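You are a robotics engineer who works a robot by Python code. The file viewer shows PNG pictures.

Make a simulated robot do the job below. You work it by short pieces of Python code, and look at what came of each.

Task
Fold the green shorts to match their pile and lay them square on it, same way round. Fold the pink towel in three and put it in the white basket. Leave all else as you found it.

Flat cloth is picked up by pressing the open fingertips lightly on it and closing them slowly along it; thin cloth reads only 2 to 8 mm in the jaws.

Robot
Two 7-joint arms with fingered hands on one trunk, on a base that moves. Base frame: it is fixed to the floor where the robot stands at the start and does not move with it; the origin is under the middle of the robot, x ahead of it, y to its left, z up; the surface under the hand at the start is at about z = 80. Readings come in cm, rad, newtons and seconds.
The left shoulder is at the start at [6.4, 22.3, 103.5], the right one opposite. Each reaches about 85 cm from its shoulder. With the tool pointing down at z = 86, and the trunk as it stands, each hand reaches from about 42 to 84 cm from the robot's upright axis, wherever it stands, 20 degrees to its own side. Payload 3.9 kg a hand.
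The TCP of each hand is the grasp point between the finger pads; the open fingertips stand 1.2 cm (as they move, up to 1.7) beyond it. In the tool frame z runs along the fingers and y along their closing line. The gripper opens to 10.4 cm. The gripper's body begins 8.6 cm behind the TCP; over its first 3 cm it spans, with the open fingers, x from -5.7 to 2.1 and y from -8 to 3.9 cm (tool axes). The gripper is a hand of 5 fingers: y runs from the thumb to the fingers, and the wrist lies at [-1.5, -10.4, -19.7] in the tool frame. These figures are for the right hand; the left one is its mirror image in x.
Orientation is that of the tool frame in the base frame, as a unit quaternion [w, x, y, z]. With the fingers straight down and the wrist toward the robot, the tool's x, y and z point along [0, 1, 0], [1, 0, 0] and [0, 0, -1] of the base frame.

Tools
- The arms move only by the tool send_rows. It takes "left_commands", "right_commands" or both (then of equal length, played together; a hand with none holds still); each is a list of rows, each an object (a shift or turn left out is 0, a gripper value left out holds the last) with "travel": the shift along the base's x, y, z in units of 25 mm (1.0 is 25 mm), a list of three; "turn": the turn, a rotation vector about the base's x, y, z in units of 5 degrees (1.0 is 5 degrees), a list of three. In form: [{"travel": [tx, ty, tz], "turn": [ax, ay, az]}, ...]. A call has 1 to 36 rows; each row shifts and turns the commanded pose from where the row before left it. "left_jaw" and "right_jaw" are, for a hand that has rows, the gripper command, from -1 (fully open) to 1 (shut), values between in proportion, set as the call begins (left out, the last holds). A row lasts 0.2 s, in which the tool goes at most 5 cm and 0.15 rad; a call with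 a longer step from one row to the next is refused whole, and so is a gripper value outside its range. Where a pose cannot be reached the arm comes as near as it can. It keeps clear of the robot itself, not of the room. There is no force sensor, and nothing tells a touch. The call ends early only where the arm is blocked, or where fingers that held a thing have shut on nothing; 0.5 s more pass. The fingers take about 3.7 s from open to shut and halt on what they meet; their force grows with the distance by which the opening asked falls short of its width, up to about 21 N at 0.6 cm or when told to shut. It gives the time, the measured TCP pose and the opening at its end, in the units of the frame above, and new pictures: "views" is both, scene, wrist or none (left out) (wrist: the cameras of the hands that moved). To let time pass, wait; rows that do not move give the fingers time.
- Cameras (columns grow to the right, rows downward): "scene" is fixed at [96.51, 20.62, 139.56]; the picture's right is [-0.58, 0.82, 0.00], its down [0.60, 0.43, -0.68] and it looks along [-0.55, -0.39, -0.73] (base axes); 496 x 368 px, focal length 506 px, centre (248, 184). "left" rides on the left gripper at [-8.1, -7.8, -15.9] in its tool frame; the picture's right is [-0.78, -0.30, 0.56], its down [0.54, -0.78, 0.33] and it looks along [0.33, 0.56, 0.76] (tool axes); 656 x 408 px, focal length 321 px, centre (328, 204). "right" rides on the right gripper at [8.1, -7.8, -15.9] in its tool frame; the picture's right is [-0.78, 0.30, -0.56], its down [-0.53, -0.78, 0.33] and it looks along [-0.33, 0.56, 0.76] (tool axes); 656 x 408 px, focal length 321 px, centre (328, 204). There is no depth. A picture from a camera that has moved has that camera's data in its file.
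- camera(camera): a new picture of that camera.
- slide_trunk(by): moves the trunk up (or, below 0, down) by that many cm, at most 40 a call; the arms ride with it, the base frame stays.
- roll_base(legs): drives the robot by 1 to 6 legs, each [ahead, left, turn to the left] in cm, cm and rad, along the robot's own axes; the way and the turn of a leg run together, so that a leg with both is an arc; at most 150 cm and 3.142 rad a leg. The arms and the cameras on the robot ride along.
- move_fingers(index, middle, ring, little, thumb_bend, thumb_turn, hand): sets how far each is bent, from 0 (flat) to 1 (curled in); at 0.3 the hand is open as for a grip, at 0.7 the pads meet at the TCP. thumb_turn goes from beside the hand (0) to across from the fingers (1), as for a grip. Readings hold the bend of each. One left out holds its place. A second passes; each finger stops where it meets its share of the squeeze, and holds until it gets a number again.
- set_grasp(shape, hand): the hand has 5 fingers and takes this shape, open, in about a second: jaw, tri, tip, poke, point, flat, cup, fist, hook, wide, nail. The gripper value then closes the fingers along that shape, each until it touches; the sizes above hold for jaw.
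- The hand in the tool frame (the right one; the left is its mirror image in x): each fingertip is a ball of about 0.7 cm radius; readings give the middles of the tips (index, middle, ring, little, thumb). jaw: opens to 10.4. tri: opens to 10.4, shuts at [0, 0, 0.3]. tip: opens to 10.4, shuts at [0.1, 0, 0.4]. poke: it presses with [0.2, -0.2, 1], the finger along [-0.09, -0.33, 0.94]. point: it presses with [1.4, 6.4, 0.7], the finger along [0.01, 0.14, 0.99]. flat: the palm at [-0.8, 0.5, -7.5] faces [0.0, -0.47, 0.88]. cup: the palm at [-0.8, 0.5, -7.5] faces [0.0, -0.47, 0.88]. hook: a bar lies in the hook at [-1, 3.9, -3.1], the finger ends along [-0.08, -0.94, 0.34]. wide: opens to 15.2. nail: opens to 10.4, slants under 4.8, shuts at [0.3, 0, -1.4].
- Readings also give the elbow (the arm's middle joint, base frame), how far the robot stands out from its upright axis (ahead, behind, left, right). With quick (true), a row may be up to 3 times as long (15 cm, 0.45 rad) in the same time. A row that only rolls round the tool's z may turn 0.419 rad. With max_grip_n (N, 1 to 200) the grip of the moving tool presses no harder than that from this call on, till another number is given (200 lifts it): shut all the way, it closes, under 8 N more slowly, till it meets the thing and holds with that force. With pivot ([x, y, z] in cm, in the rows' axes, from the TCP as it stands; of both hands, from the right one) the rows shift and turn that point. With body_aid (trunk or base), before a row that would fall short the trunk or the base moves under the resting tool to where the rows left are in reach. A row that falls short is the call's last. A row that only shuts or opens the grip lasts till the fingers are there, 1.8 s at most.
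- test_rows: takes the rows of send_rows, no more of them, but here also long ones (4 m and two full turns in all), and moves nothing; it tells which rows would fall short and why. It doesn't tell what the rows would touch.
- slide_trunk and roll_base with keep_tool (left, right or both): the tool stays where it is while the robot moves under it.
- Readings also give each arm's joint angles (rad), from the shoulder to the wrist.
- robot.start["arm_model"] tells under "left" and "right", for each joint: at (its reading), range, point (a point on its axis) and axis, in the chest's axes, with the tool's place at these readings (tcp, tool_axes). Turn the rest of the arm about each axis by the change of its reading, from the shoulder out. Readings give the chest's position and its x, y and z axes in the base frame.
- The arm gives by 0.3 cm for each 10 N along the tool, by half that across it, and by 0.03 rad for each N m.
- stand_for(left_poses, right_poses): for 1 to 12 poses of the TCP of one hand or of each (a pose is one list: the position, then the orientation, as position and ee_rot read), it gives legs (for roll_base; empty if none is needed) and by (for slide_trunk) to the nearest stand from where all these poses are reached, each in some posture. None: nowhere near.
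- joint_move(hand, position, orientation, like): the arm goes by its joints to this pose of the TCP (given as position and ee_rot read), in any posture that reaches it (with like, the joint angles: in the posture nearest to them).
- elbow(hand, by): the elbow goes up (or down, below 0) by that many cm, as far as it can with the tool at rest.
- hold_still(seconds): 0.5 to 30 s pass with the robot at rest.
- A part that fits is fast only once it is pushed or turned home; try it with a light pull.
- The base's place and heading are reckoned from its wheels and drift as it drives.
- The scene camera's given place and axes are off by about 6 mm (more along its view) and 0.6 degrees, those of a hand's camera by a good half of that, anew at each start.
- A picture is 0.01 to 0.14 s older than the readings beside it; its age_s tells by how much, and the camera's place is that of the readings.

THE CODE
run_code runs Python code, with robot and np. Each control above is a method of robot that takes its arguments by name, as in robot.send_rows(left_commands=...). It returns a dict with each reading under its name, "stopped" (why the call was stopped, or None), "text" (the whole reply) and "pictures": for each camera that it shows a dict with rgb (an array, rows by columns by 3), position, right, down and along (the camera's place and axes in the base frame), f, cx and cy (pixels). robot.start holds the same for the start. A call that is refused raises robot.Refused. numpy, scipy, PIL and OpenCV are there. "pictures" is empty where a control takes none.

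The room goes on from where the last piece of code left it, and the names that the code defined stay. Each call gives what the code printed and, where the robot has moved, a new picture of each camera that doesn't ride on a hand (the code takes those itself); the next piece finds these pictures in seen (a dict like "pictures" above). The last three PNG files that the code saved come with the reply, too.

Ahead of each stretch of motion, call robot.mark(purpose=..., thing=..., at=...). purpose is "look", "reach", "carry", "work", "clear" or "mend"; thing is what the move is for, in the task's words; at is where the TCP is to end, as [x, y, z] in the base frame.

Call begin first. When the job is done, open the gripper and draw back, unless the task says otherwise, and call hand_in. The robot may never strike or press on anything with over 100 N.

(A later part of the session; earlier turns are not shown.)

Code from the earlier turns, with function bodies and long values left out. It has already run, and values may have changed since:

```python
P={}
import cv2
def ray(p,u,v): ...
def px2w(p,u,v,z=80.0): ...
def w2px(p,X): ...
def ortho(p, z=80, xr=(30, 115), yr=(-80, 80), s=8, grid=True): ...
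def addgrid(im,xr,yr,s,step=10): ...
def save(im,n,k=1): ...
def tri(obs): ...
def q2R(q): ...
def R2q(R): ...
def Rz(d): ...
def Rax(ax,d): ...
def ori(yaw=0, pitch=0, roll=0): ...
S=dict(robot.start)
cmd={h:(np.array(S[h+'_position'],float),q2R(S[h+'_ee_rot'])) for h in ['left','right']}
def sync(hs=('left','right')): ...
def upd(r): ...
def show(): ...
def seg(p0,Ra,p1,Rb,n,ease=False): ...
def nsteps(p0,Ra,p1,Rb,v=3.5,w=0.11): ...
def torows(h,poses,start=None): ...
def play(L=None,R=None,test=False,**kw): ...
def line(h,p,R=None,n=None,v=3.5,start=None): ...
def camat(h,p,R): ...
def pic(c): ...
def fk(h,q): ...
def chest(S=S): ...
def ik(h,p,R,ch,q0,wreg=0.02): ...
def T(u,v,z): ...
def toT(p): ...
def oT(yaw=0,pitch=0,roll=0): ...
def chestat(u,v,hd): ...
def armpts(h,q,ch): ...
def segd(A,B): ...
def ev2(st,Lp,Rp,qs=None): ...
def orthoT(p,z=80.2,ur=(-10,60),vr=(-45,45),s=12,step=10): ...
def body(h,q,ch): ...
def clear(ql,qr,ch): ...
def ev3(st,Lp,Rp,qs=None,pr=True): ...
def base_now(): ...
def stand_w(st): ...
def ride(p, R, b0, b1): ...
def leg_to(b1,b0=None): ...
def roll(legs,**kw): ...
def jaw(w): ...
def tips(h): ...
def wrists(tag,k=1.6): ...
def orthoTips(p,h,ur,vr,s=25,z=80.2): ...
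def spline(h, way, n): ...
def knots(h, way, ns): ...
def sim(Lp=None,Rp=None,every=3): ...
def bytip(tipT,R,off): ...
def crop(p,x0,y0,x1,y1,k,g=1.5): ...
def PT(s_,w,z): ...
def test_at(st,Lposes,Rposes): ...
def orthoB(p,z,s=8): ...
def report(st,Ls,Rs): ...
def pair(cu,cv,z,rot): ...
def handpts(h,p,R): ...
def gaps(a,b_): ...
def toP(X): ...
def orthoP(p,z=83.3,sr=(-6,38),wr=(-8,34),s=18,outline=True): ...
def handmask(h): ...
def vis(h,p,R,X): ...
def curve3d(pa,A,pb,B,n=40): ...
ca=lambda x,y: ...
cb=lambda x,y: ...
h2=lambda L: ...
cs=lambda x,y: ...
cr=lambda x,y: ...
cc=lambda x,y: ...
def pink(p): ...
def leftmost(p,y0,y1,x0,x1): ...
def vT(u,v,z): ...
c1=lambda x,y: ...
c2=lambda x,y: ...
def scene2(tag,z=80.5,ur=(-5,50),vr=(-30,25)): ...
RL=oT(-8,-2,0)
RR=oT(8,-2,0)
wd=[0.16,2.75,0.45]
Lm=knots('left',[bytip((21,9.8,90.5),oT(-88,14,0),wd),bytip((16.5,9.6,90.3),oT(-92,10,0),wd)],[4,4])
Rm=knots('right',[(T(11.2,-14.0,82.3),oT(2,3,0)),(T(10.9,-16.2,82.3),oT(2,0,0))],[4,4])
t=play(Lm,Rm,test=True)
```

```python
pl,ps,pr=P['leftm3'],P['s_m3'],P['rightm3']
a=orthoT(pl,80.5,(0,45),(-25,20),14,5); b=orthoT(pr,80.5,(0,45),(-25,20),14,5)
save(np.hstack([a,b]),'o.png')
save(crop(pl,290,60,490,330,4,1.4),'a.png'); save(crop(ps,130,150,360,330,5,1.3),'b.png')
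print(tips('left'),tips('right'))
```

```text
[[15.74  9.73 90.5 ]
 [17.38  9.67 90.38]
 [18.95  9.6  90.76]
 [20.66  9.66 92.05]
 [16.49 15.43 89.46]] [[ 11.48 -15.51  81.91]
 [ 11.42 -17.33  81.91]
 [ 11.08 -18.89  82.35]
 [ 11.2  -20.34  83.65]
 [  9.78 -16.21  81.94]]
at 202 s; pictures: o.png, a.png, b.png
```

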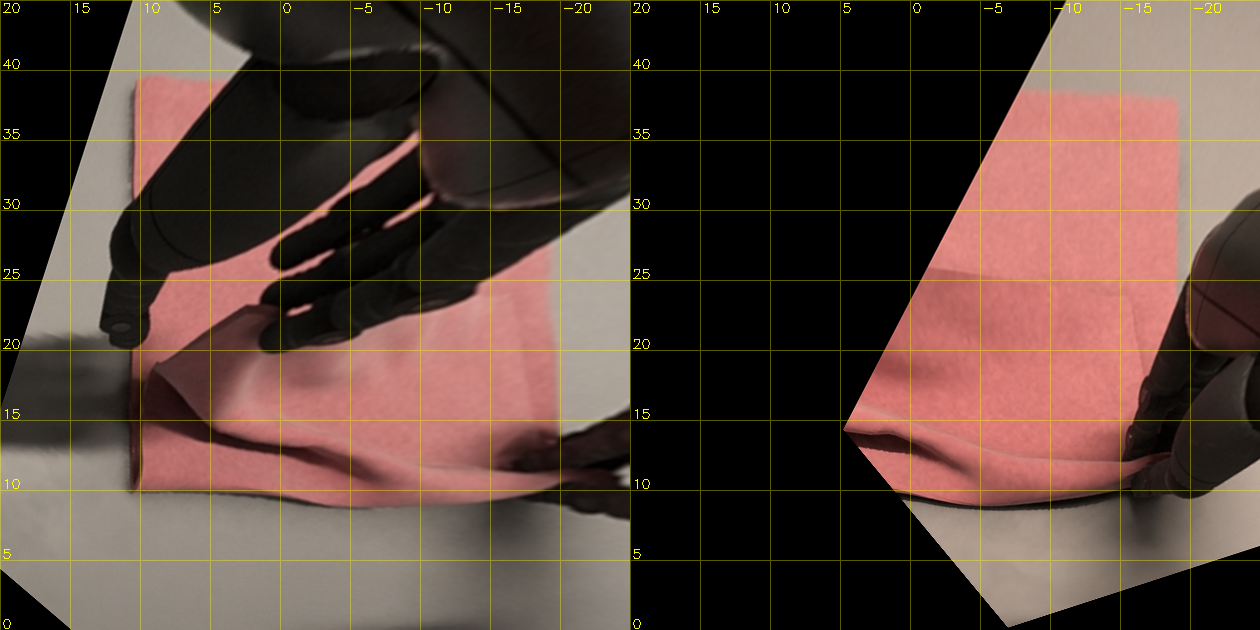

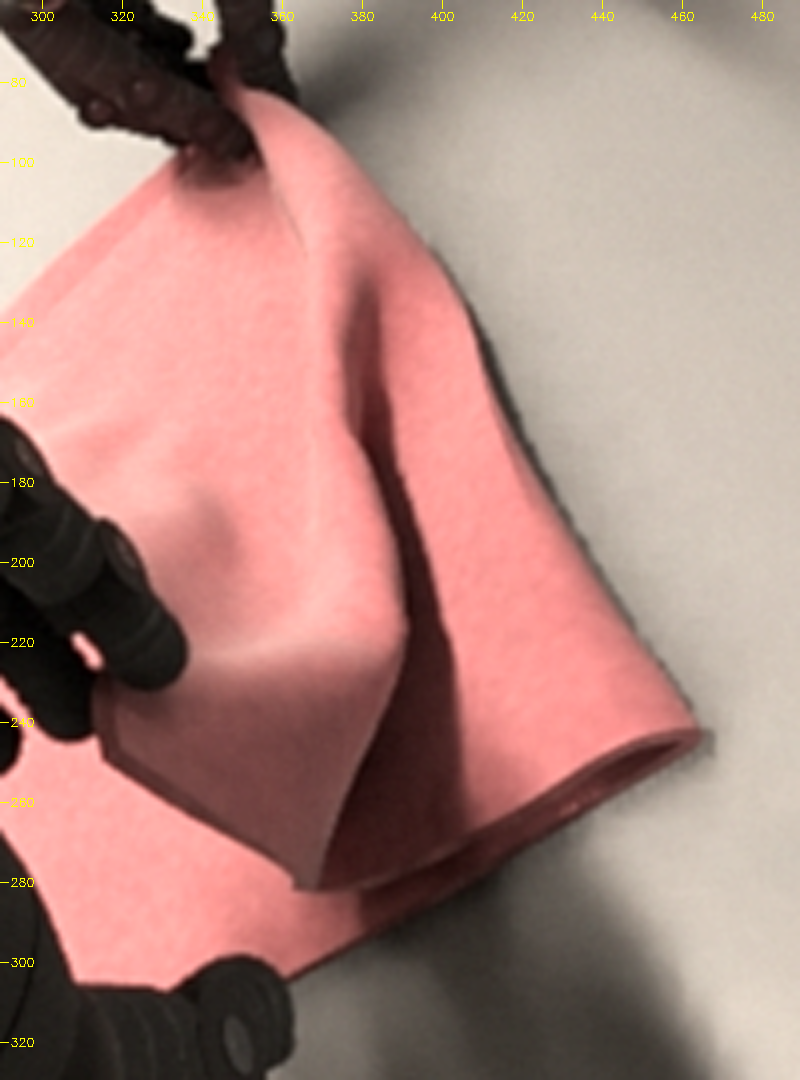

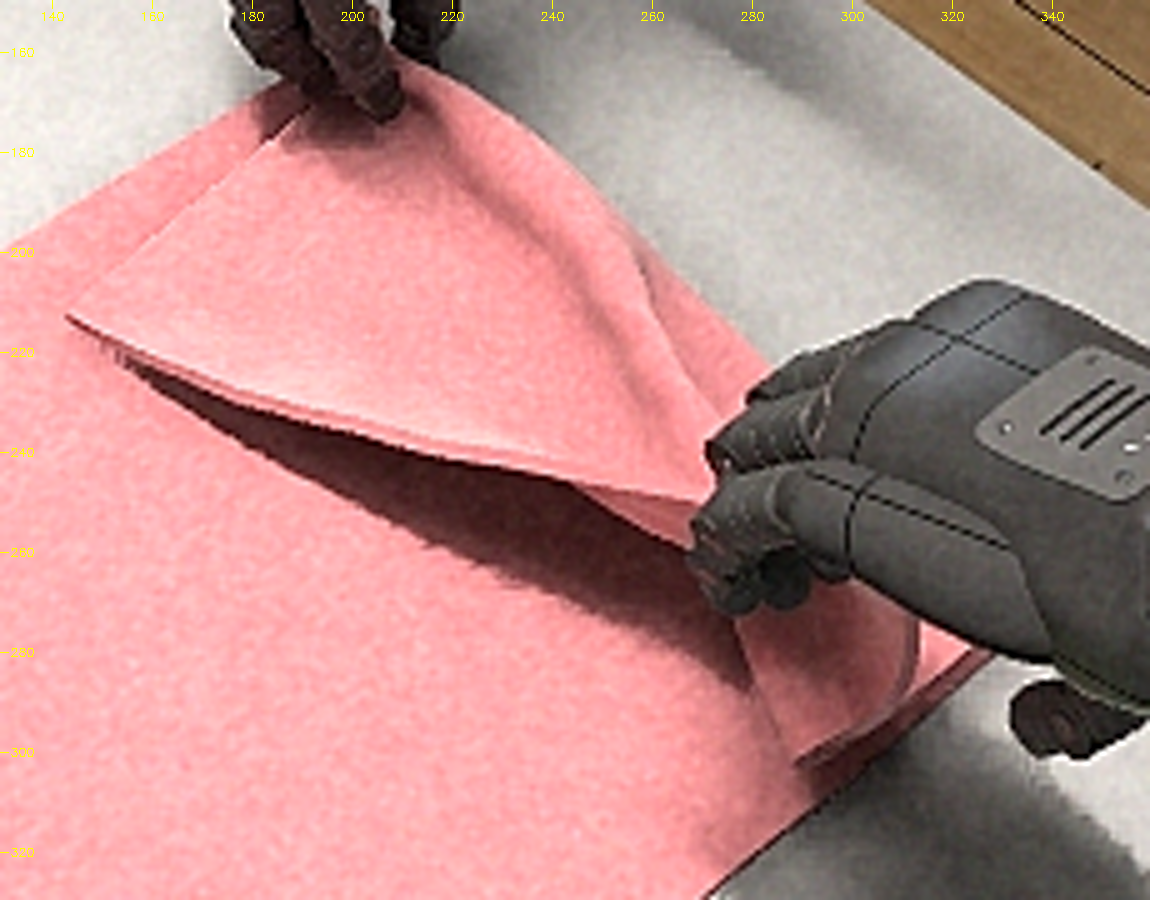

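```python
save(crop(pr,200,0,440,260,4,1.4),'a.png')
im=pr['rgb'].astype(float); g=im[...,0]
g=cv2.GaussianBlur(g,(0,0),1.2); g=np.clip((g-cv2.GaussianBlur(g,(0,0),15))*12+128,0,255).astype(np.uint8)
save(cv2.resize(g[0:260,200:440],None,fx=4,fy=4),'b.png')
A=[(143.5,212.5),(152,217),(160,221.5),(175,229.5),(190,234),(210,239),(230,243),(250,247)]
for a in A:
    o=[]
    for z in (81,82,83,84,86,88):
        X=px2w(ps,*a,z); o.append(np.round(w2px(pr,X)).astype(int).tolist())
    print(a,o)
```

```text
(143.5, 212.5) [[360, 140], [362, 125], [364, 110], [366, 93], [370, 56], [375, 13]]
(152, 217) [[345, 132], [346, 117], [348, 100], [350, 83], [353, 44], [358, -1]]
(160, 221.5) [[329, 123], [330, 107], [332, 91], [333, 72], [337, 32], [341, -15]]
(175, 229.5) [[298, 107], [299, 90], [300, 72], [301, 53], [304, 9], [307, -41]]
(190, 234) [[269, 97], [269, 79], [270, 60], [271, 39], [272, -8], [273, -62]]
(210, 239) [[226, 85], [226, 65], [225, 44], [225, 21], [225, -31], [224, -92]]
(230, 243) [[177, 74], [175, 52], [174, 28], [173, 2], [170, -55], [166, -124]]
(250, 247) [[119, 60], [116, 35], [113, 9], [110, -20], [104, -85], [96, -163]]
at 202 s; pictures: a.png, b.png
```

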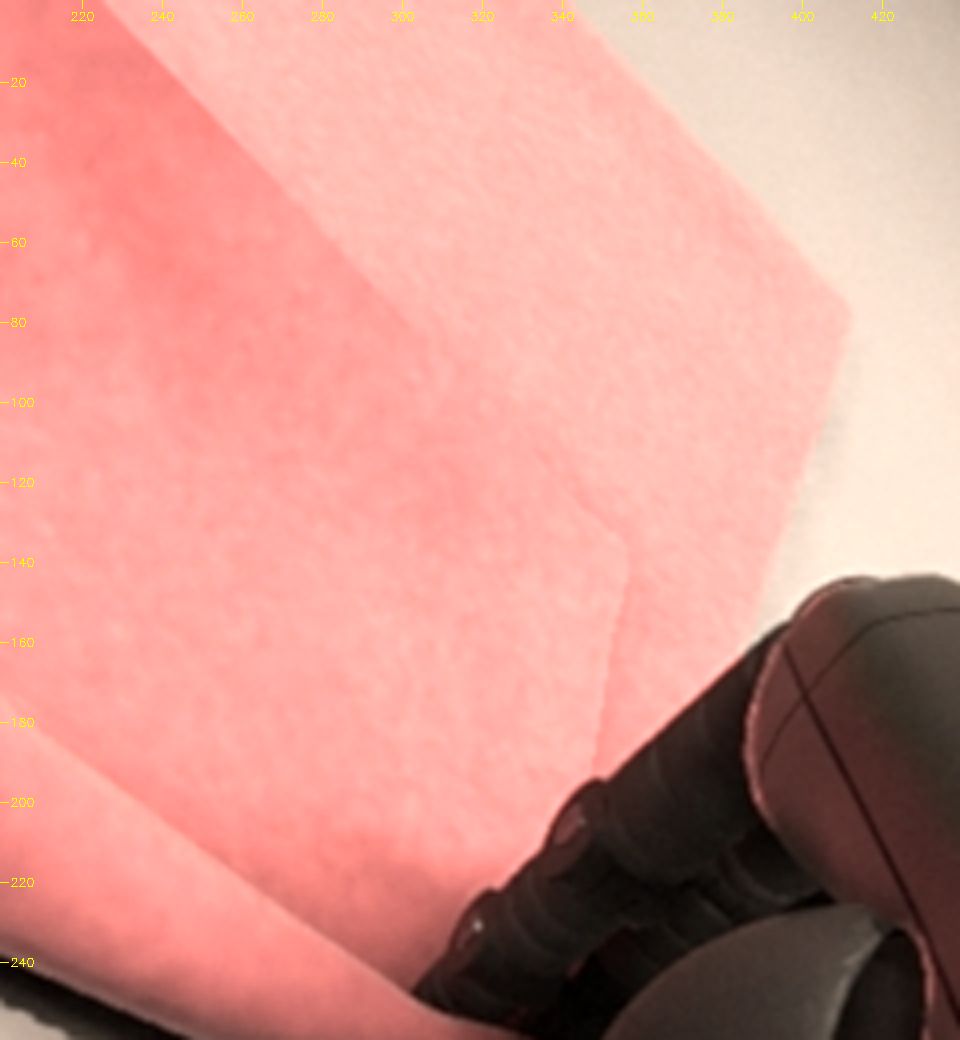

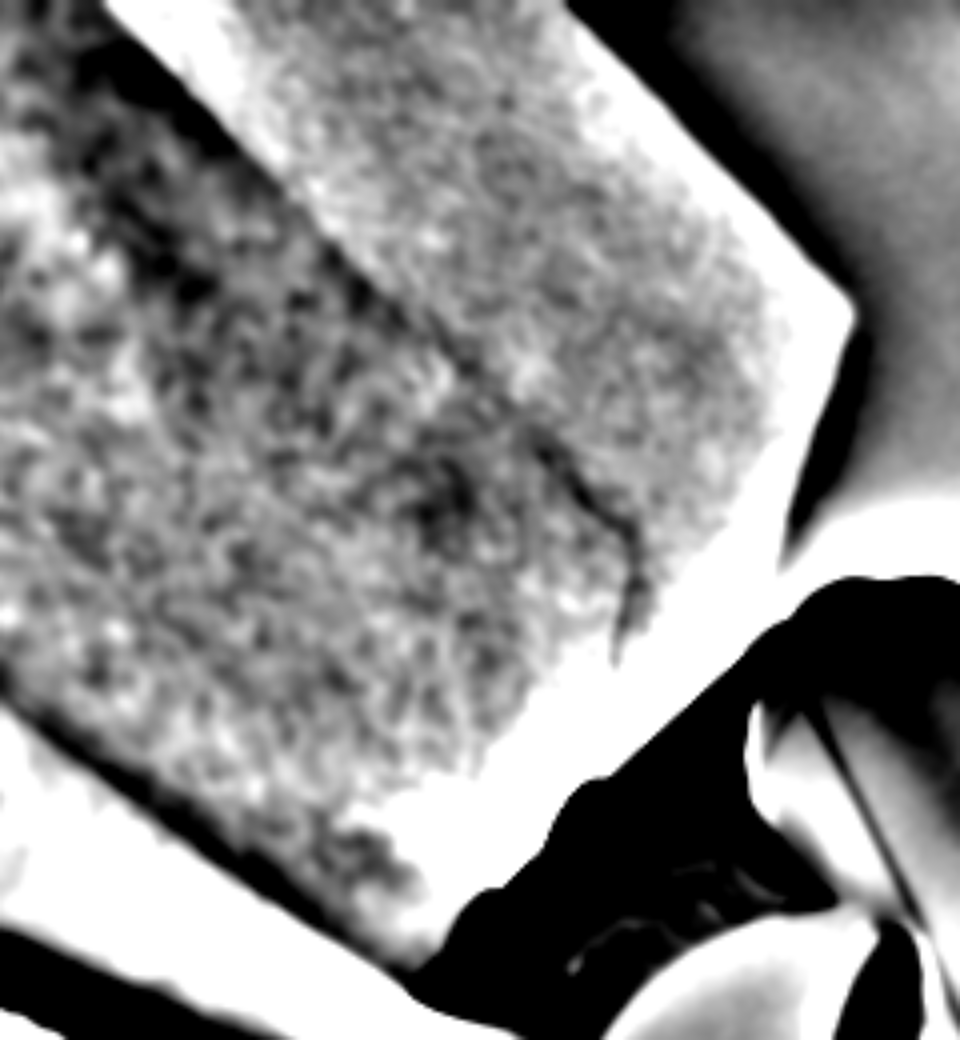

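```python
Lm=line('left',*bytip((12.5,7.4,97),oT(-92,10,0),wd),n=6)
t=play(Lm,None,test=True)
robot.mark(purpose='mend',thing='pink towel',at=[float(x) for x in Lm[-1][0]])
r=play(Lm,None); wrists('m4',1.4); scene2('m4',80.8)
```

```text
every row is in reach
left fingertips at the last pose, as now bent (base frame): [[60.6, 5.2, 97.2], [62.2, 4.8, 97.1], [63.7, 4.3, 97.5], [65.3, 3.9, 98.8], [62.7, 10.6, 96.2]]
at 204 s; pictures: scene, a.png, b.png, s.png
```

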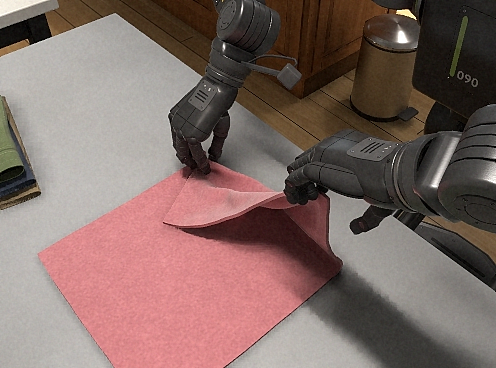

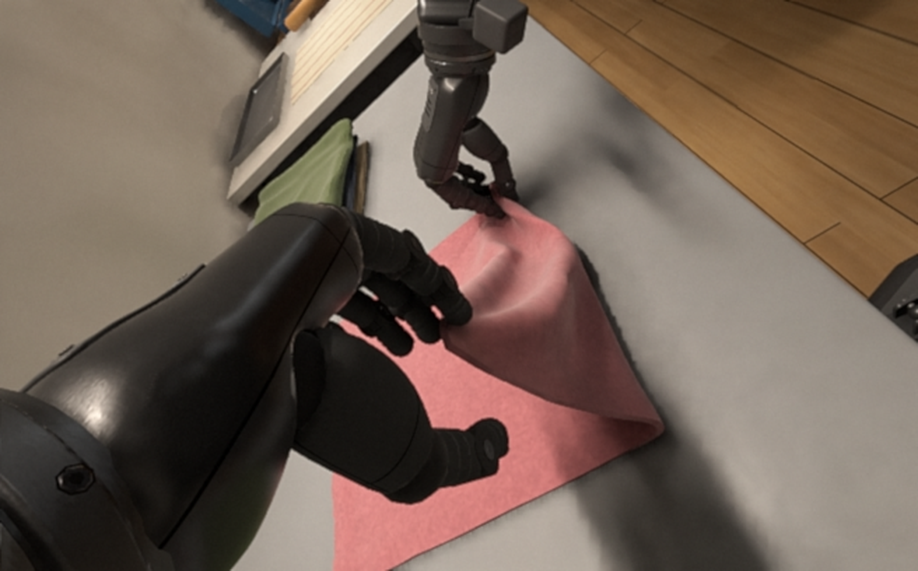

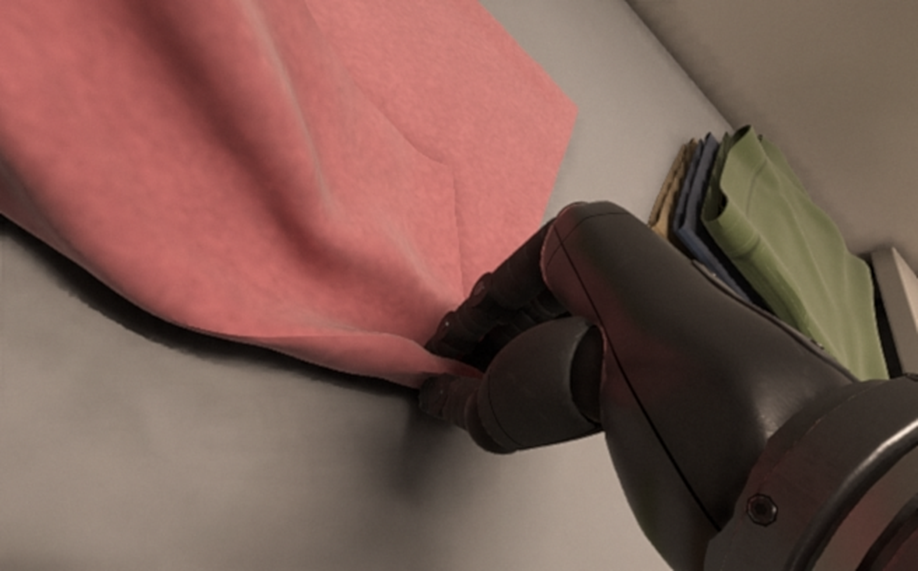

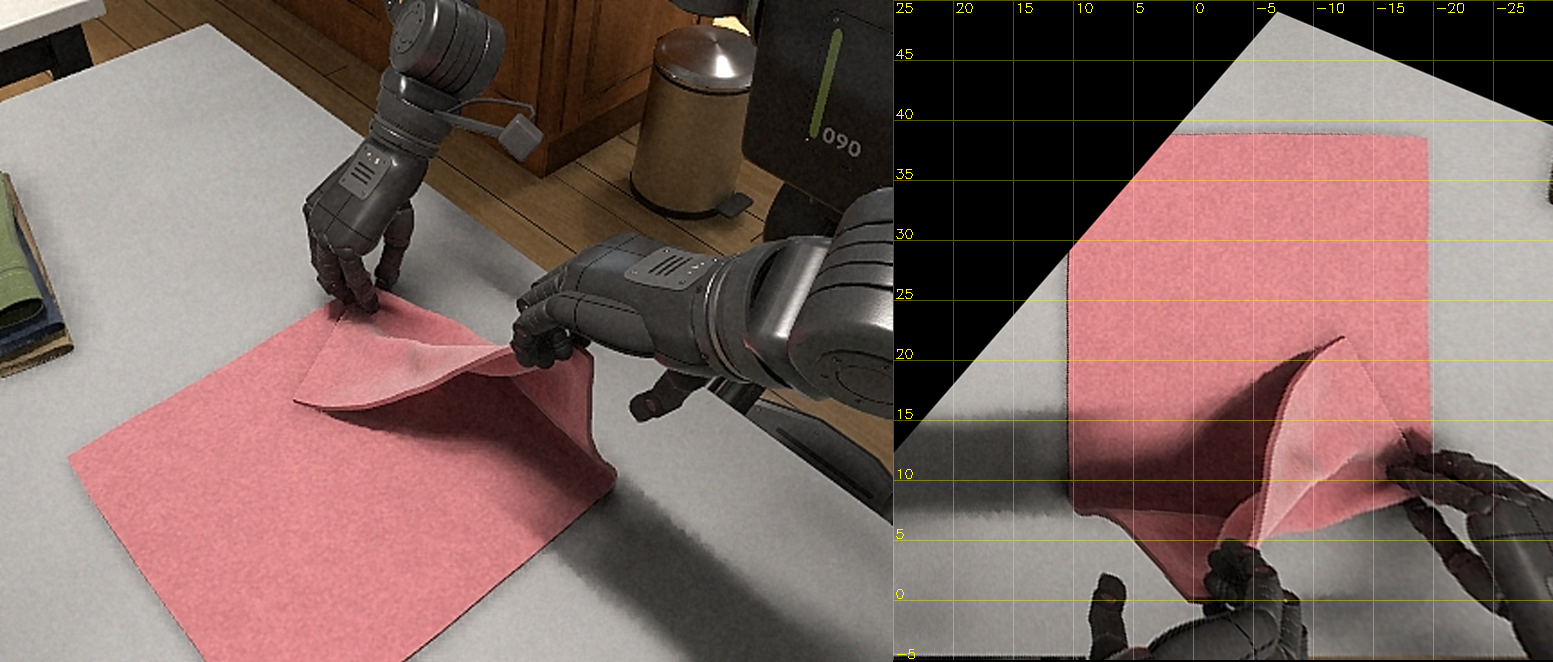

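```python
Rm=knots('right',[(T(9.8,-16.4,82.5),oT(2,0,0)),(T(11,-17.2,88),oT(8,-6,0)),(T(19,-15,90),oT(22,-18,0))],[4,4,5])
t=play(None,Rm,test=True); sim(None,Rm,4)
print(gaps(cmd['left'],Rm[-1]))
if 'every row' in t['text']:
    robot.mark(purpose='mend',thing='pink towel',at=[float(x) for x in Rm[-1][0]])
    r=play(None,Rm,right_jaw=jaw(4.5)); show(); wrists('m5',1.4); scene2('m5',80.8)
```

```text
every row is in reach
right fingertips at the last pose, as now bent (base frame): [[62.7, -17.7, 89.4], [62.9, -19.5, 89.5], [62.9, -21.0, 90.1], [63.6, -22.5, 91.2], [61.3, -18.6, 90.0]]
3  r err 0.0 elb [-17. -44. 103.] wr [ -1. -18. 102.] clr 14.1
7  r err 0.0 elb [-16. -43. 104.] wr [  3. -20. 109.] clr 14.2
11  r err 0.0 elb [ -9. -39. 106.] wr [ 13. -19. 112.] clr 11.7
12  r err 0.0 elb [ -6. -37. 106.] wr [ 16. -18. 112.] clr 11.0
[(21.1, 'palm', 'cam'), (24.3, 'thumb', 'cam'), (26.7, 'mid', 'cam')]
t 207.0 stopped None base [16.97, 17.96, -0.242] chest [19.58, 17.32, 104.27] trunk [-16.1, 23.0]
left [61.88, 7.81, 96.99] cmd [61.88  7.63 96.97] rot err 0.001 w 4.37 q [1.782, 0.627, -1.25, 1.754, 2.011, -1.152, -0.471] elb [59.6, 48.5, 104.9]
right [62.42, -18.2, 90.08] cmd [ 62.34 -18.4   90.  ] rot err 0.003 w 4.54 q [1.868, 0.913, -1.449, 1.71, 1.531, -1.463, 0.412] elb [32.5, -34.3, 106.21]
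at 208 s; pictures: scene, a.png, b.png, s.png
```

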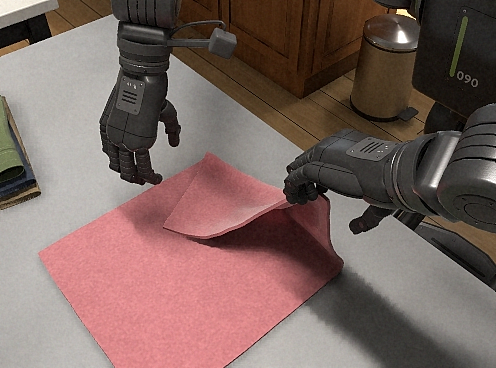

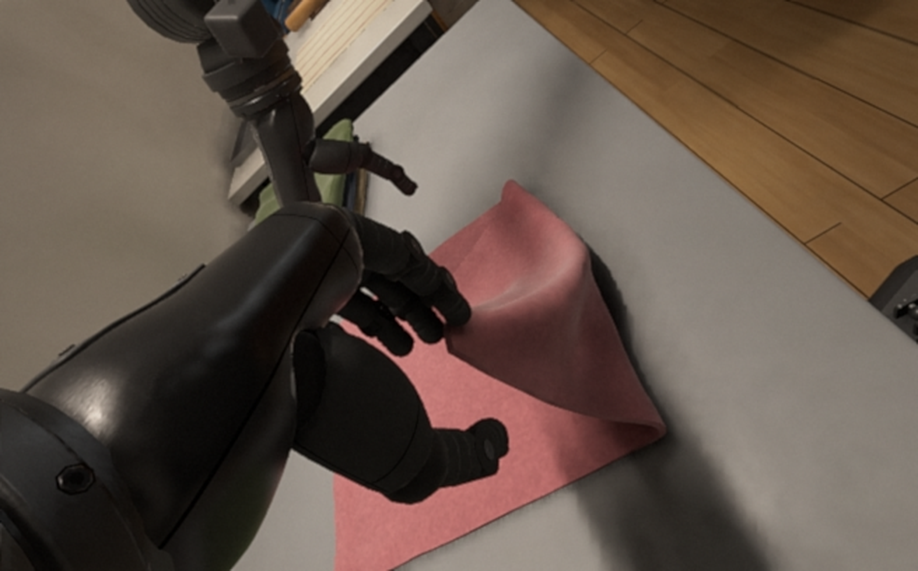

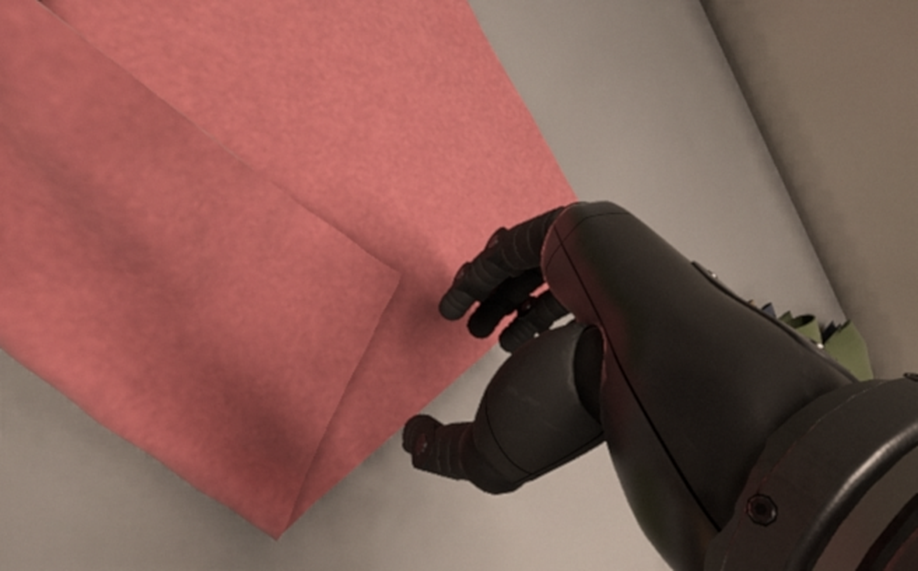

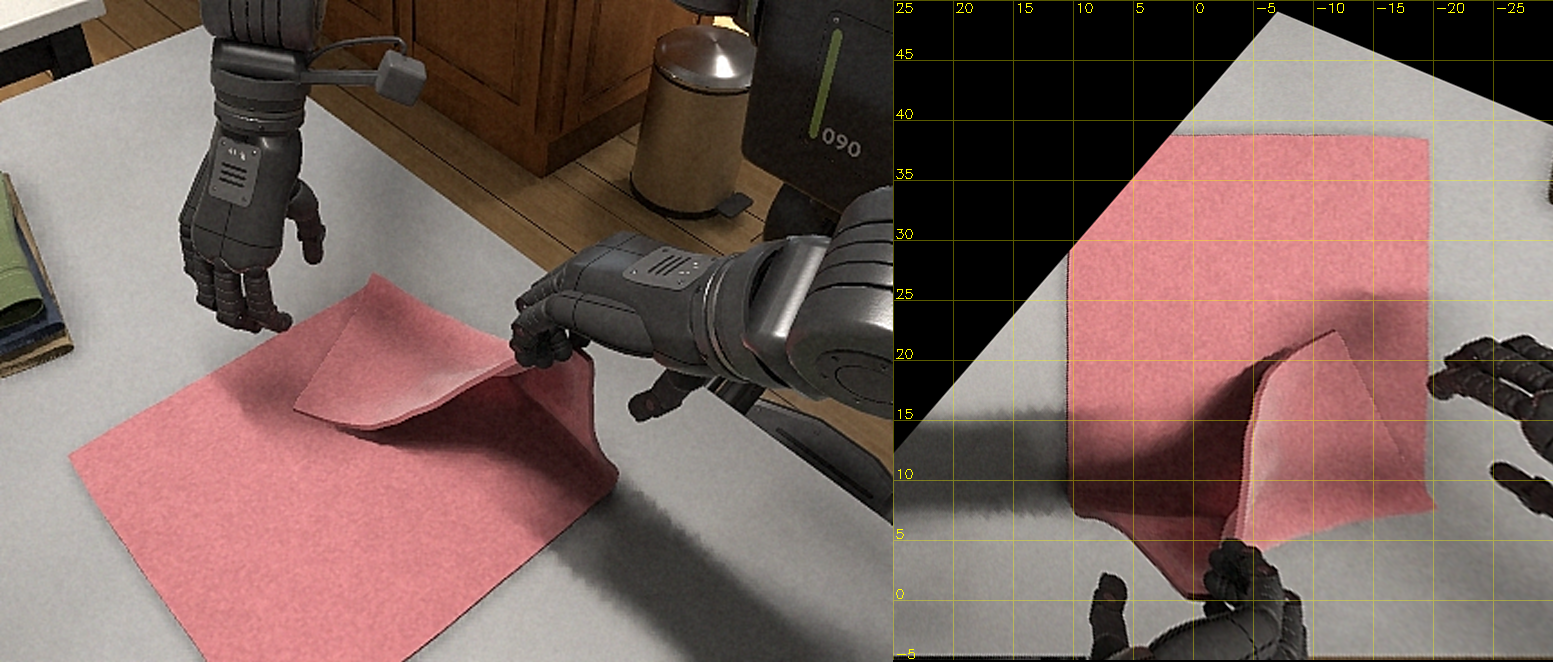

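```python
pl,ps,pr=P['leftm5'],P['s_m5'],P['rightm5']
save(crop(ps,150,140,360,300,6,1.3),'b.png')
A=[(163,227),(175,231),(185,234.5),(195,237),(205,237),(215,235),(225,230.5),(235,226),(245,220),(260,211),(275,204)]
B=[(287,193),(270,183),(250,168),(230,154),(210,140),(190,127),(170,111),(140,87),(110,63),(80,40),(50,16),(30,0)]
c=curve3d(ps,A,pr,B); print(c)
print(np.round(np.r_[0,np.cumsum(np.linalg.norm(np.diff(c[:,:3],axis=0),axis=1))],1))
im=pr['rgb'].copy()
for b in B: cv2.circle(im,b,2,(0,255,255),-1)
save(im[:400,:400],'a.png',2.4)
```

```text
[[ 22.7 -11.1  81.7   0.6]
 [ 21.9  -9.3  81.8   0.2]
 [ 21.3  -7.7  82.    0.2]
 [ 20.6  -6.2  82.4   0.2]
 [ 19.8  -4.8  83.1   0.1]
 [ 19.   -3.5  84.1   0.2]
 [ 18.2  -2.3  85.6   0. ]
 [ 17.4  -1.1  87.1   0.2]
 [ 16.6  -0.   88.8   0.1]
 [ 15.5   1.5  91.1   0.1]
 [ 14.5   2.3  92.1  22.2]]
[ 0.   2.   3.7  5.4  7.2  9.  11.1 13.1 15.3 18.3 19.9]
at 208 s; pictures: b.png, a.png
```

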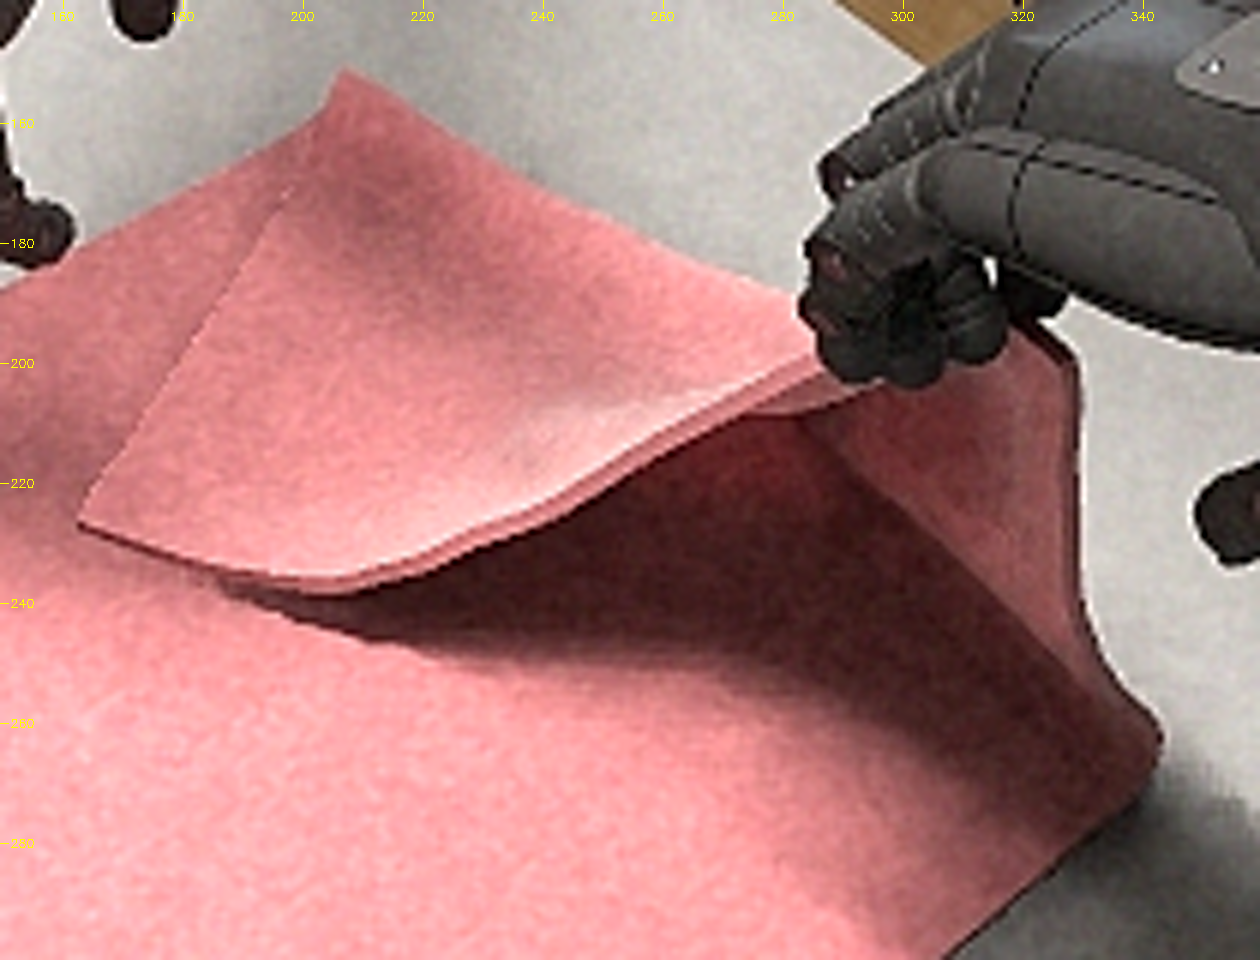

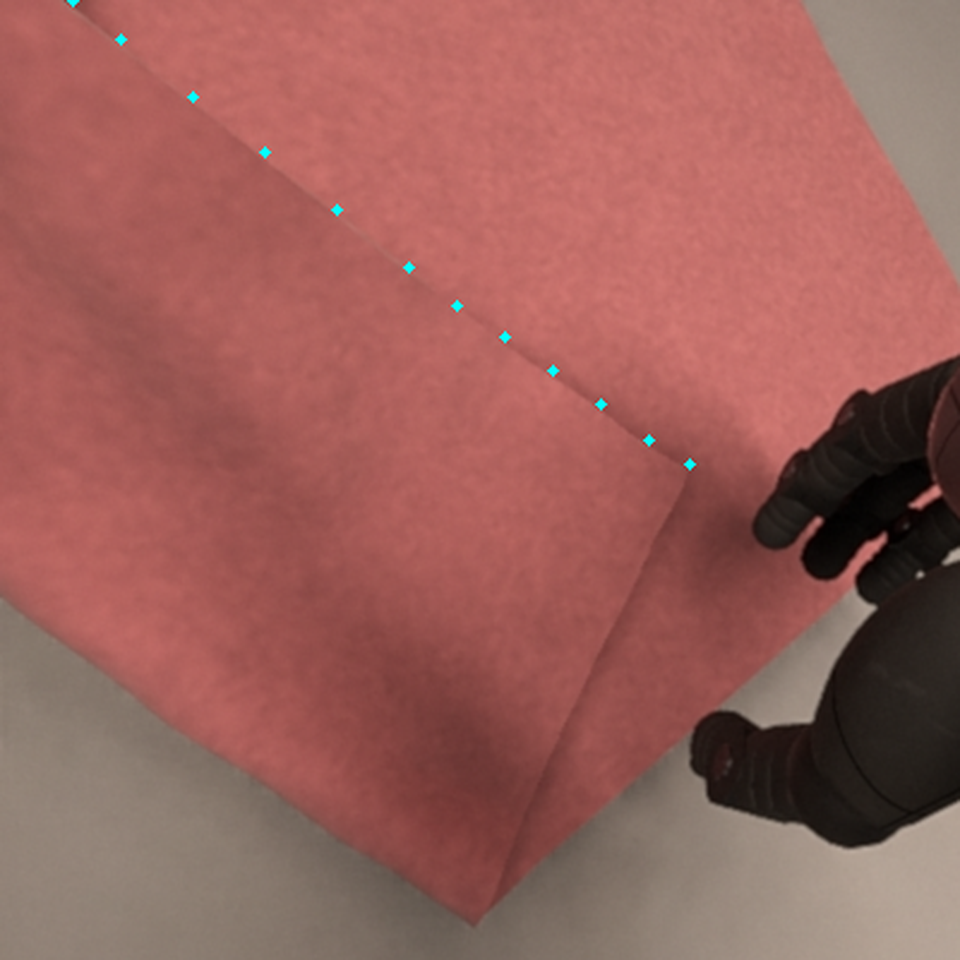

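```python
io=[0.3,3.0,0.45]
ch=chest(); ql=np.array(S['left_joint angles']); qr0=np.array(S['right_joint angles'])
for o in [(27,-28,0),(27,-28,20),(27,-28,30),(15,-28,25),(15,-25,35),(27,-22,35),(35,-25,30)]:
    out=[]
    for tp in [(20,-2.7,82.3),(17,-5.8,81.7),(18.9,-9.3,81.7)]:
        pp=bytip(tp,oT(*o),io); q,e=ik('right',*pp,ch,qr0,wreg=0.05)
        th=pp[0]+pp[1]@np.array([0,-3,0.3])
        out.append('e%.1f clr %.1f %s th %s'%(e,clear(ql,q,ch),gaps(cmd['left'],pp)[0],np.round(np.r_[toT(th),th[2]],1)))
    print(o,np.round(q,2)); [print('   ',x) for x in out]
```

```text
(27, -28, 0) [ 1.78  0.78 -1.53  1.68  1.53 -1.48  0.43]
    e0.0 clr -1.6 (9.3, 'palm', 'cam') th [15.5 -5.3 85.2]
    e0.0 clr 1.6 (12.7, 'palm', 'cam') th [12.5 -8.4 84.6]
    e0.0 clr 4.9 (15.8, 'palm', 'cam') th [ 14.4 -11.9  84.6]
(27, -28, 20) [ 1.68  0.85 -1.44  1.56  1.75 -1.4   0.4 ]
    e0.0 clr 4.5 (14.9, 'palm', 'cam') th [15.4 -5.4 85.2]
    e0.0 clr 6.6 (17.5, 'palm', 'cam') th [12.4 -8.5 84.6]
    e0.0 clr 10.3 (21.2, 'palm', 'cam') th [ 14.3 -12.   84.6]
(27, -28, 30) [ 1.63  0.89 -1.4   1.5   1.87 -1.37  0.39]
    e0.0 clr 7.6 (18.2, 'palm', 'cam') th [15.4 -5.4 85.1]
    e0.0 clr 9.5 (20.6, 'palm', 'cam') th [12.4 -8.5 84.5]
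    e0.0 clr 13.4 (24.4, 'palm', 'cam') th [ 14.3 -12.   84.5]
(15, -28, 25) [ 1.67  0.93 -1.44  1.63  1.76 -1.3   0.64]
    e0.0 clr 5.9 (16.3, 'palm', 'cam') th [15.  -4.4 85.1]
    e0.0 clr 7.8 (18.8, 'palm', 'cam') th [12.  -7.5 84.5]
    e0.0 clr 11.6 (22.5, 'palm', 'cam') th [ 13.9 -11.   84.5]
(15, -25, 35) [ 1.6   1.01 -1.41  1.65  1.86 -1.17  0.62]
    e0.0 clr 8.8 (19.7, 'palm', 'cam') th [14.8 -4.4 84.8]
    e0.0 clr 11.1 (22.3, 'palm', 'cam') th [11.8 -7.5 84.2]
    e0.0 clr 14.8 (26.0, 'palm', 'cam') th [ 13.7 -11.   84.2]
(27, -22, 35) [ 1.57  0.96 -1.37  1.55  1.93 -1.24  0.34]
    e0.0 clr 9.3 (20.4, 'palm', 'cam') th [15.2 -5.5 84.5]
    e0.0 clr 11.7 (23.1, 'palm', 'cam') th [12.2 -8.6 83.9]
    e0.0 clr 15.5 (26.7, 'palm', 'cam') th [ 14.1 -12.1  83.9]
(35, -25, 30) [ 1.61  0.87 -1.38  1.46  1.89 -1.39  0.21]
    e0.0 clr 7.9 (18.7, 'palm', 'cam') th [15.7 -6.1 84.8]
    e0.0 clr 10.1 (21.3, 'palm', 'cam') th [12.7 -9.2 84.2]
    e0.0 clr 13.9 (24.9, 'palm', 'cam') th [ 14.6 -12.7  84.2]
at 208 s; pictures: none, as the robot has not moved
```

```python
r=robot.set_grasp(shape='tip',hand='right'); upd(r)
print(S['right_fingertips'],S['right_bend'],S['right_grip_width'])
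wrists('m6',1.4); P['s_m6']=pic('scene'); save(crop(P['s_m6'],80,20,260,240,4,1.8),'s.png')
```

```text
[[0.01, 5.79, 0.22], [-0.86, -0.38, -4.54], [-2.52, -0.78, -5.18], [-3.67, -0.71, -5.65], [0.01, -5.92, 0.19]] [0.32, 0.92, 0.93, 0.93, 0.33, 0.97] 9.16
at 210 s; pictures: scene, a.png, b.png, s.png
```

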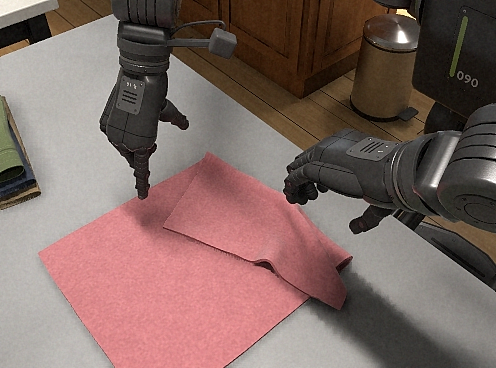

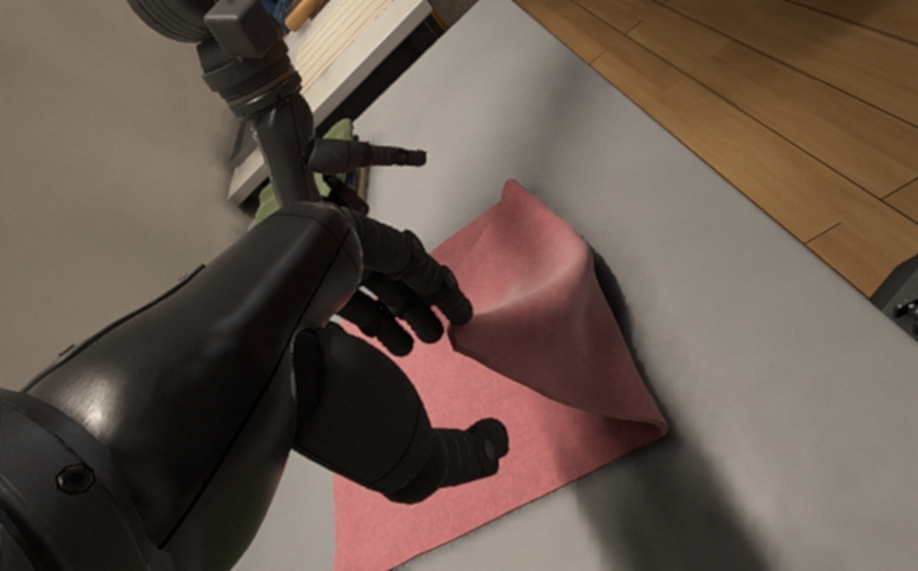

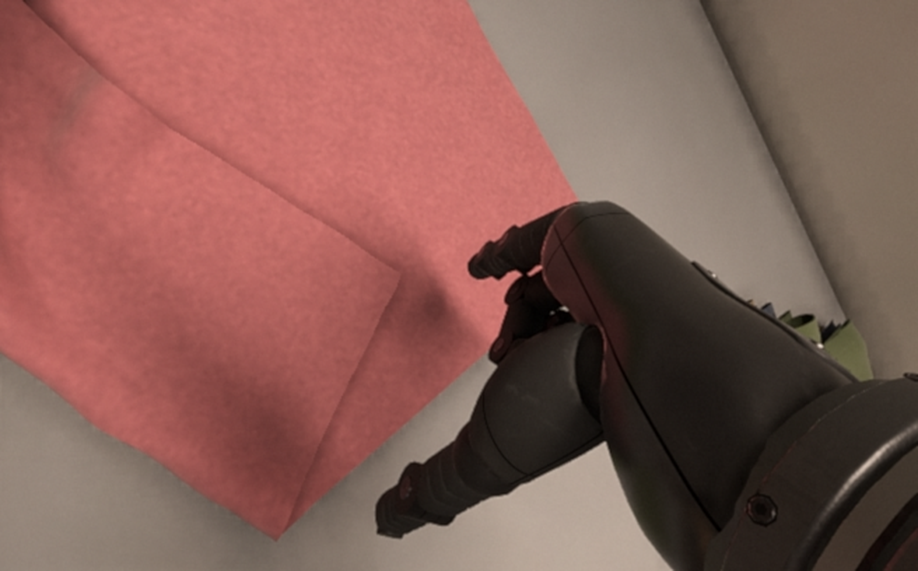

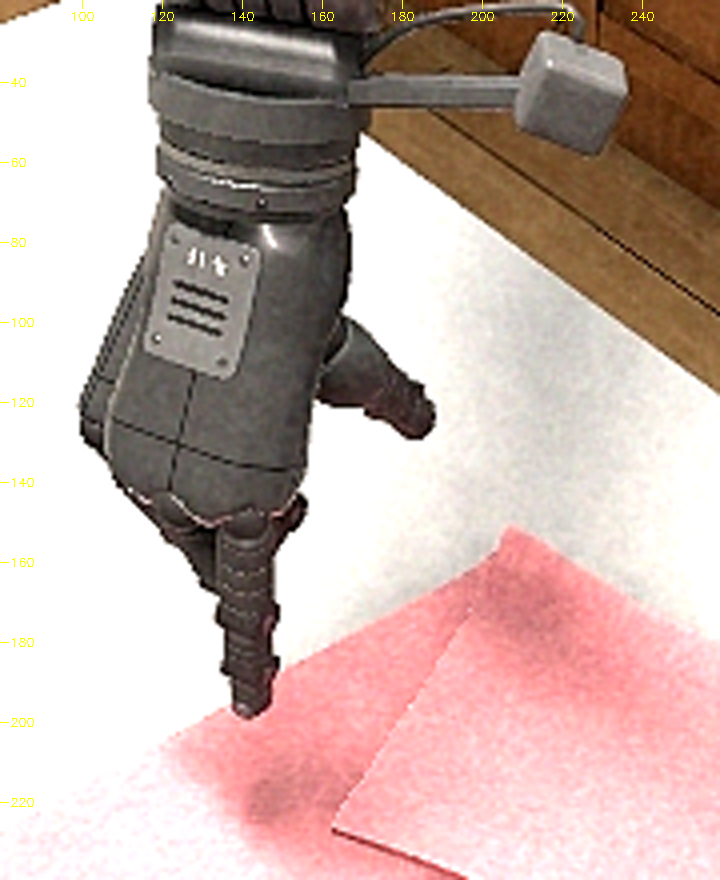

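```python
wrists('m7',1.4); scene2('m7',80.6)
print(tips('left'),tips('right'))
```

```text
[[11.55  7.46 97.15]
 [13.39  7.36 97.23]
 [14.95  7.37 97.51]
 [16.66  7.42 98.81]
 [12.49 13.2  96.22]] [[ 24.14 -12.77  88.13]
 [ 20.38 -15.23  94.56]
 [ 20.83 -16.84  95.29]
 [ 21.46 -17.82  95.72]
 [ 13.82 -16.95  91.76]]
at 212 s; pictures: a.png, b.png, s.png
```

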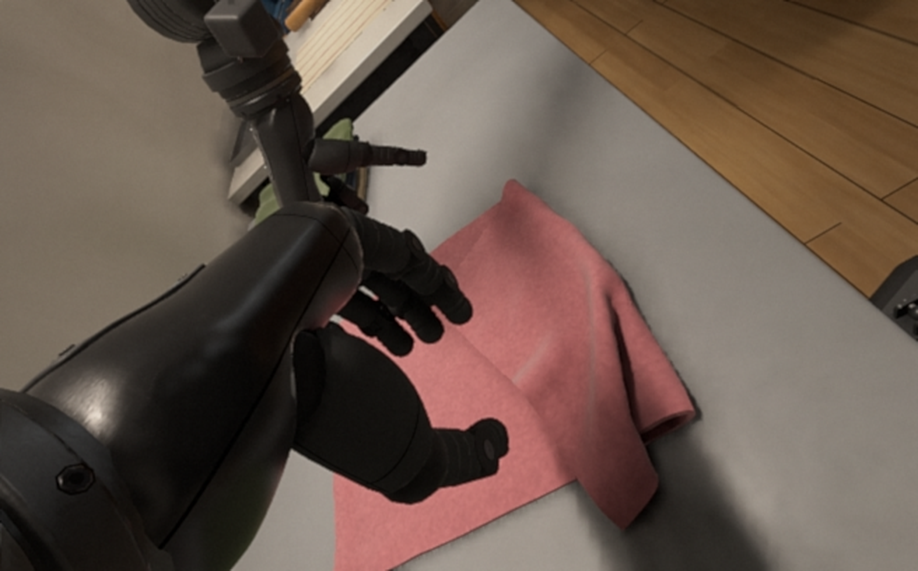

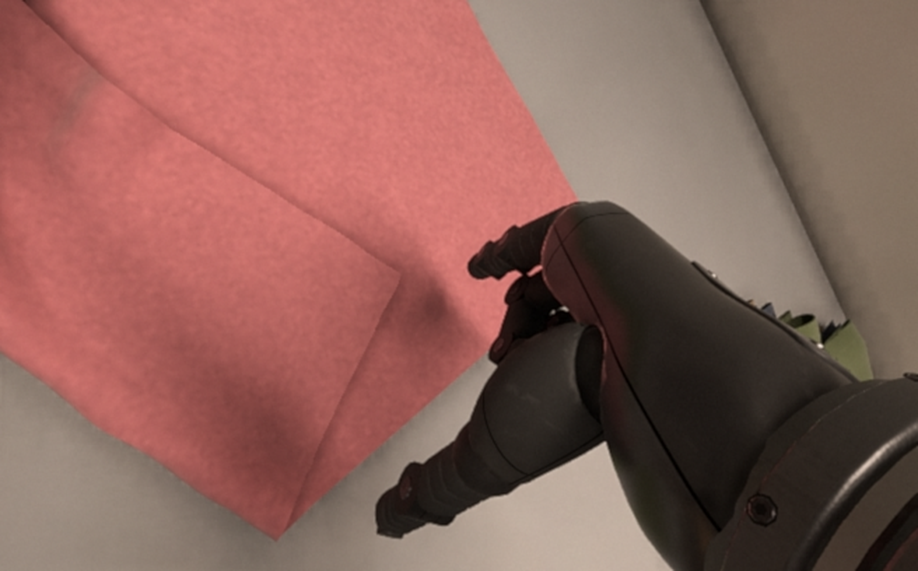

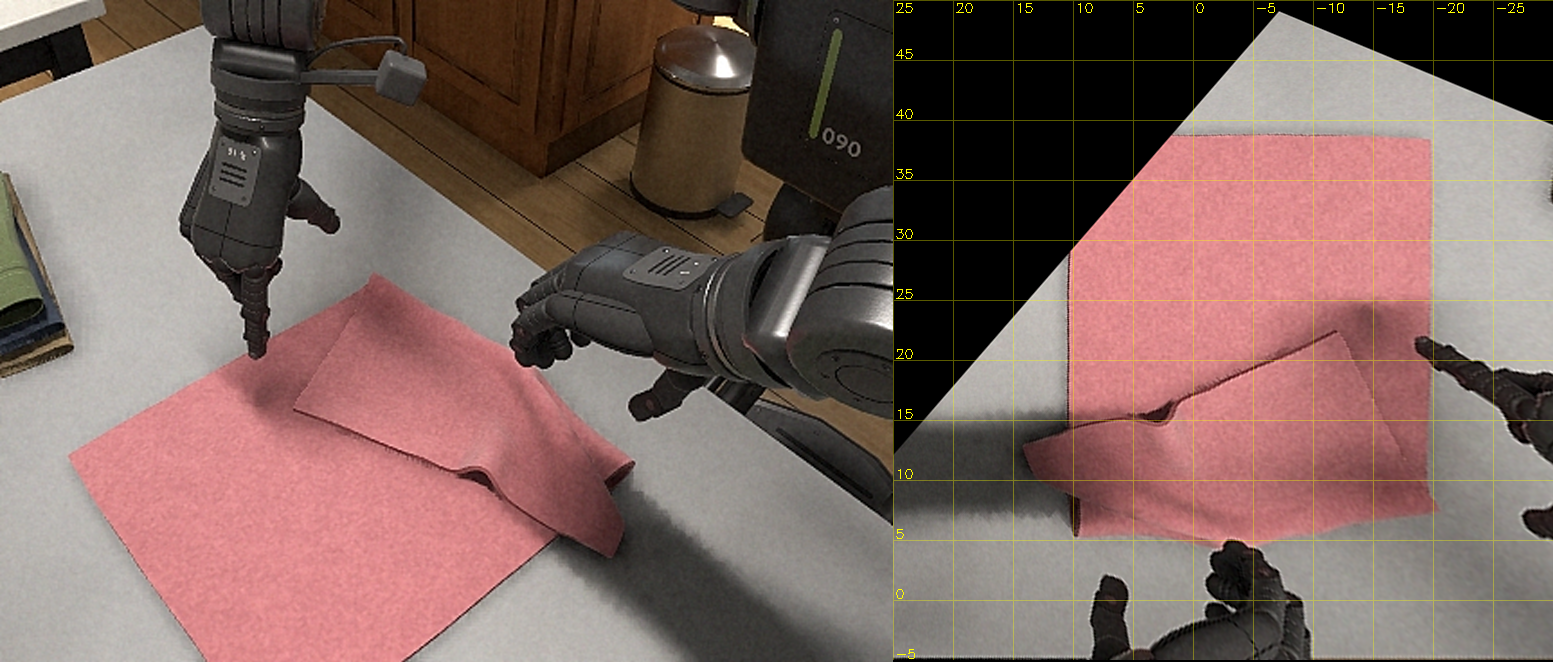

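```python
La=knots('left',[(T(28,9.5,91.5),oT(-42,3,0)),(T(37.3,7.6,85),RL)],[8,7])
Ra=knots('right',[(T(29.5,-16,89),oT(14,-9,0)),(T(36.4,-16.5,85),RR)],[8,7])
t=play(La,Ra,test=True); sim(La,Ra,4)
if 'every row' in t['text']:
    robot.mark(purpose='mend',thing='pink towel',at=[float(x) for x in T(36.4,-16.5,81)])
    r=robot.set_grasp(shape='jaw',hand='right'); upd(r)
    r=play(La,Ra,left_jaw=jaw(4.4),right_jaw=jaw(4.4)); show(); wrists('g1',1.2)
    print(tips('left'),tips('right'))
    save(np.hstack([orthoTips(P['leftg1'],'left',(25,47),(-6,16),26,80.3),orthoTips(P['rightg1'],'right',(25,47),(-25,-3),26,80.3)]),'o.png')
```

```text
every row is in reach
left fingertips at the last pose, as now bent (base frame): [[87.9, -2.3, 84.6], [88.6, -0.6, 84.7], [89.2, 0.9, 85.0], [90.0, 2.3, 86.2], [82.7, 0.5, 84.9]]
right fingertips at the last pose, as now bent (base frame): [[84.8, -24.4, 84.7], [78.7, -24.7, 89.8], [78.3, -26.2, 90.6], [78.1, -27.4, 91.3], [73.1, -23.2, 85.0]]
3  l err 0.0 elb [  2.  47. 106.] wr [ 18.  22. 113.] r err 0.0 elb [ -4. -36. 106.] wr [ 20. -19. 111.] clr 13.3
7  l err 0.0 elb [  4.  43. 107.] wr [ 20.  18. 111.] r err 0.0 elb [ -3. -34. 105.] wr [ 23. -19. 110.] clr 13.7
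11  l err 0.0 elb [  5.  37. 106.] wr [ 25.  14. 108.] r err 0.0 elb [ -2. -33. 104.] wr [ 25. -19. 108.] clr 7.9
14  l err 0.0 elb [  6.  31. 105.] wr [ 28.  10. 105.] r err 0.0 elb [ -1. -32. 103.] wr [ 27. -19. 105.] clr 4.1
t 219.2 stopped None base [16.97, 17.96, -0.242] chest [19.68, 17.19, 104.16] trunk [-16.1, 23.0]
left [85.42, -0.63, 85.09] cmd [85.44 -0.73 85.  ] rot err 0.004 w 4.46 q [1.84, 0.061, -1.669, 0.894, 1.262, -1.089, 0.808] elb [60.3, 30.2, 105.9]
right [79.04, -23.87, 85.06] cmd [ 78.9  -23.95  85.  ] rot err 0.009 w 4.46 q [1.751, 0.677, -1.487, 1.19, 1.288, -1.068, 0.421] elb [39.1, -30.1, 103.4]
[[40.02  6.58 84.64]
 [40.27  8.37 84.69]
 [40.48  9.92 84.97]
 [41.1  11.56 86.25]
 [34.28  8.08 84.93]] [[ 39.33 -15.39  84.58]
 [ 39.59 -17.1   84.61]
 [ 39.79 -18.63  85.01]
 [ 40.25 -20.09  86.18]
 [ 33.69 -16.76  84.83]]
at 219 s; pictures: scene, a.png, b.png, o.png
```

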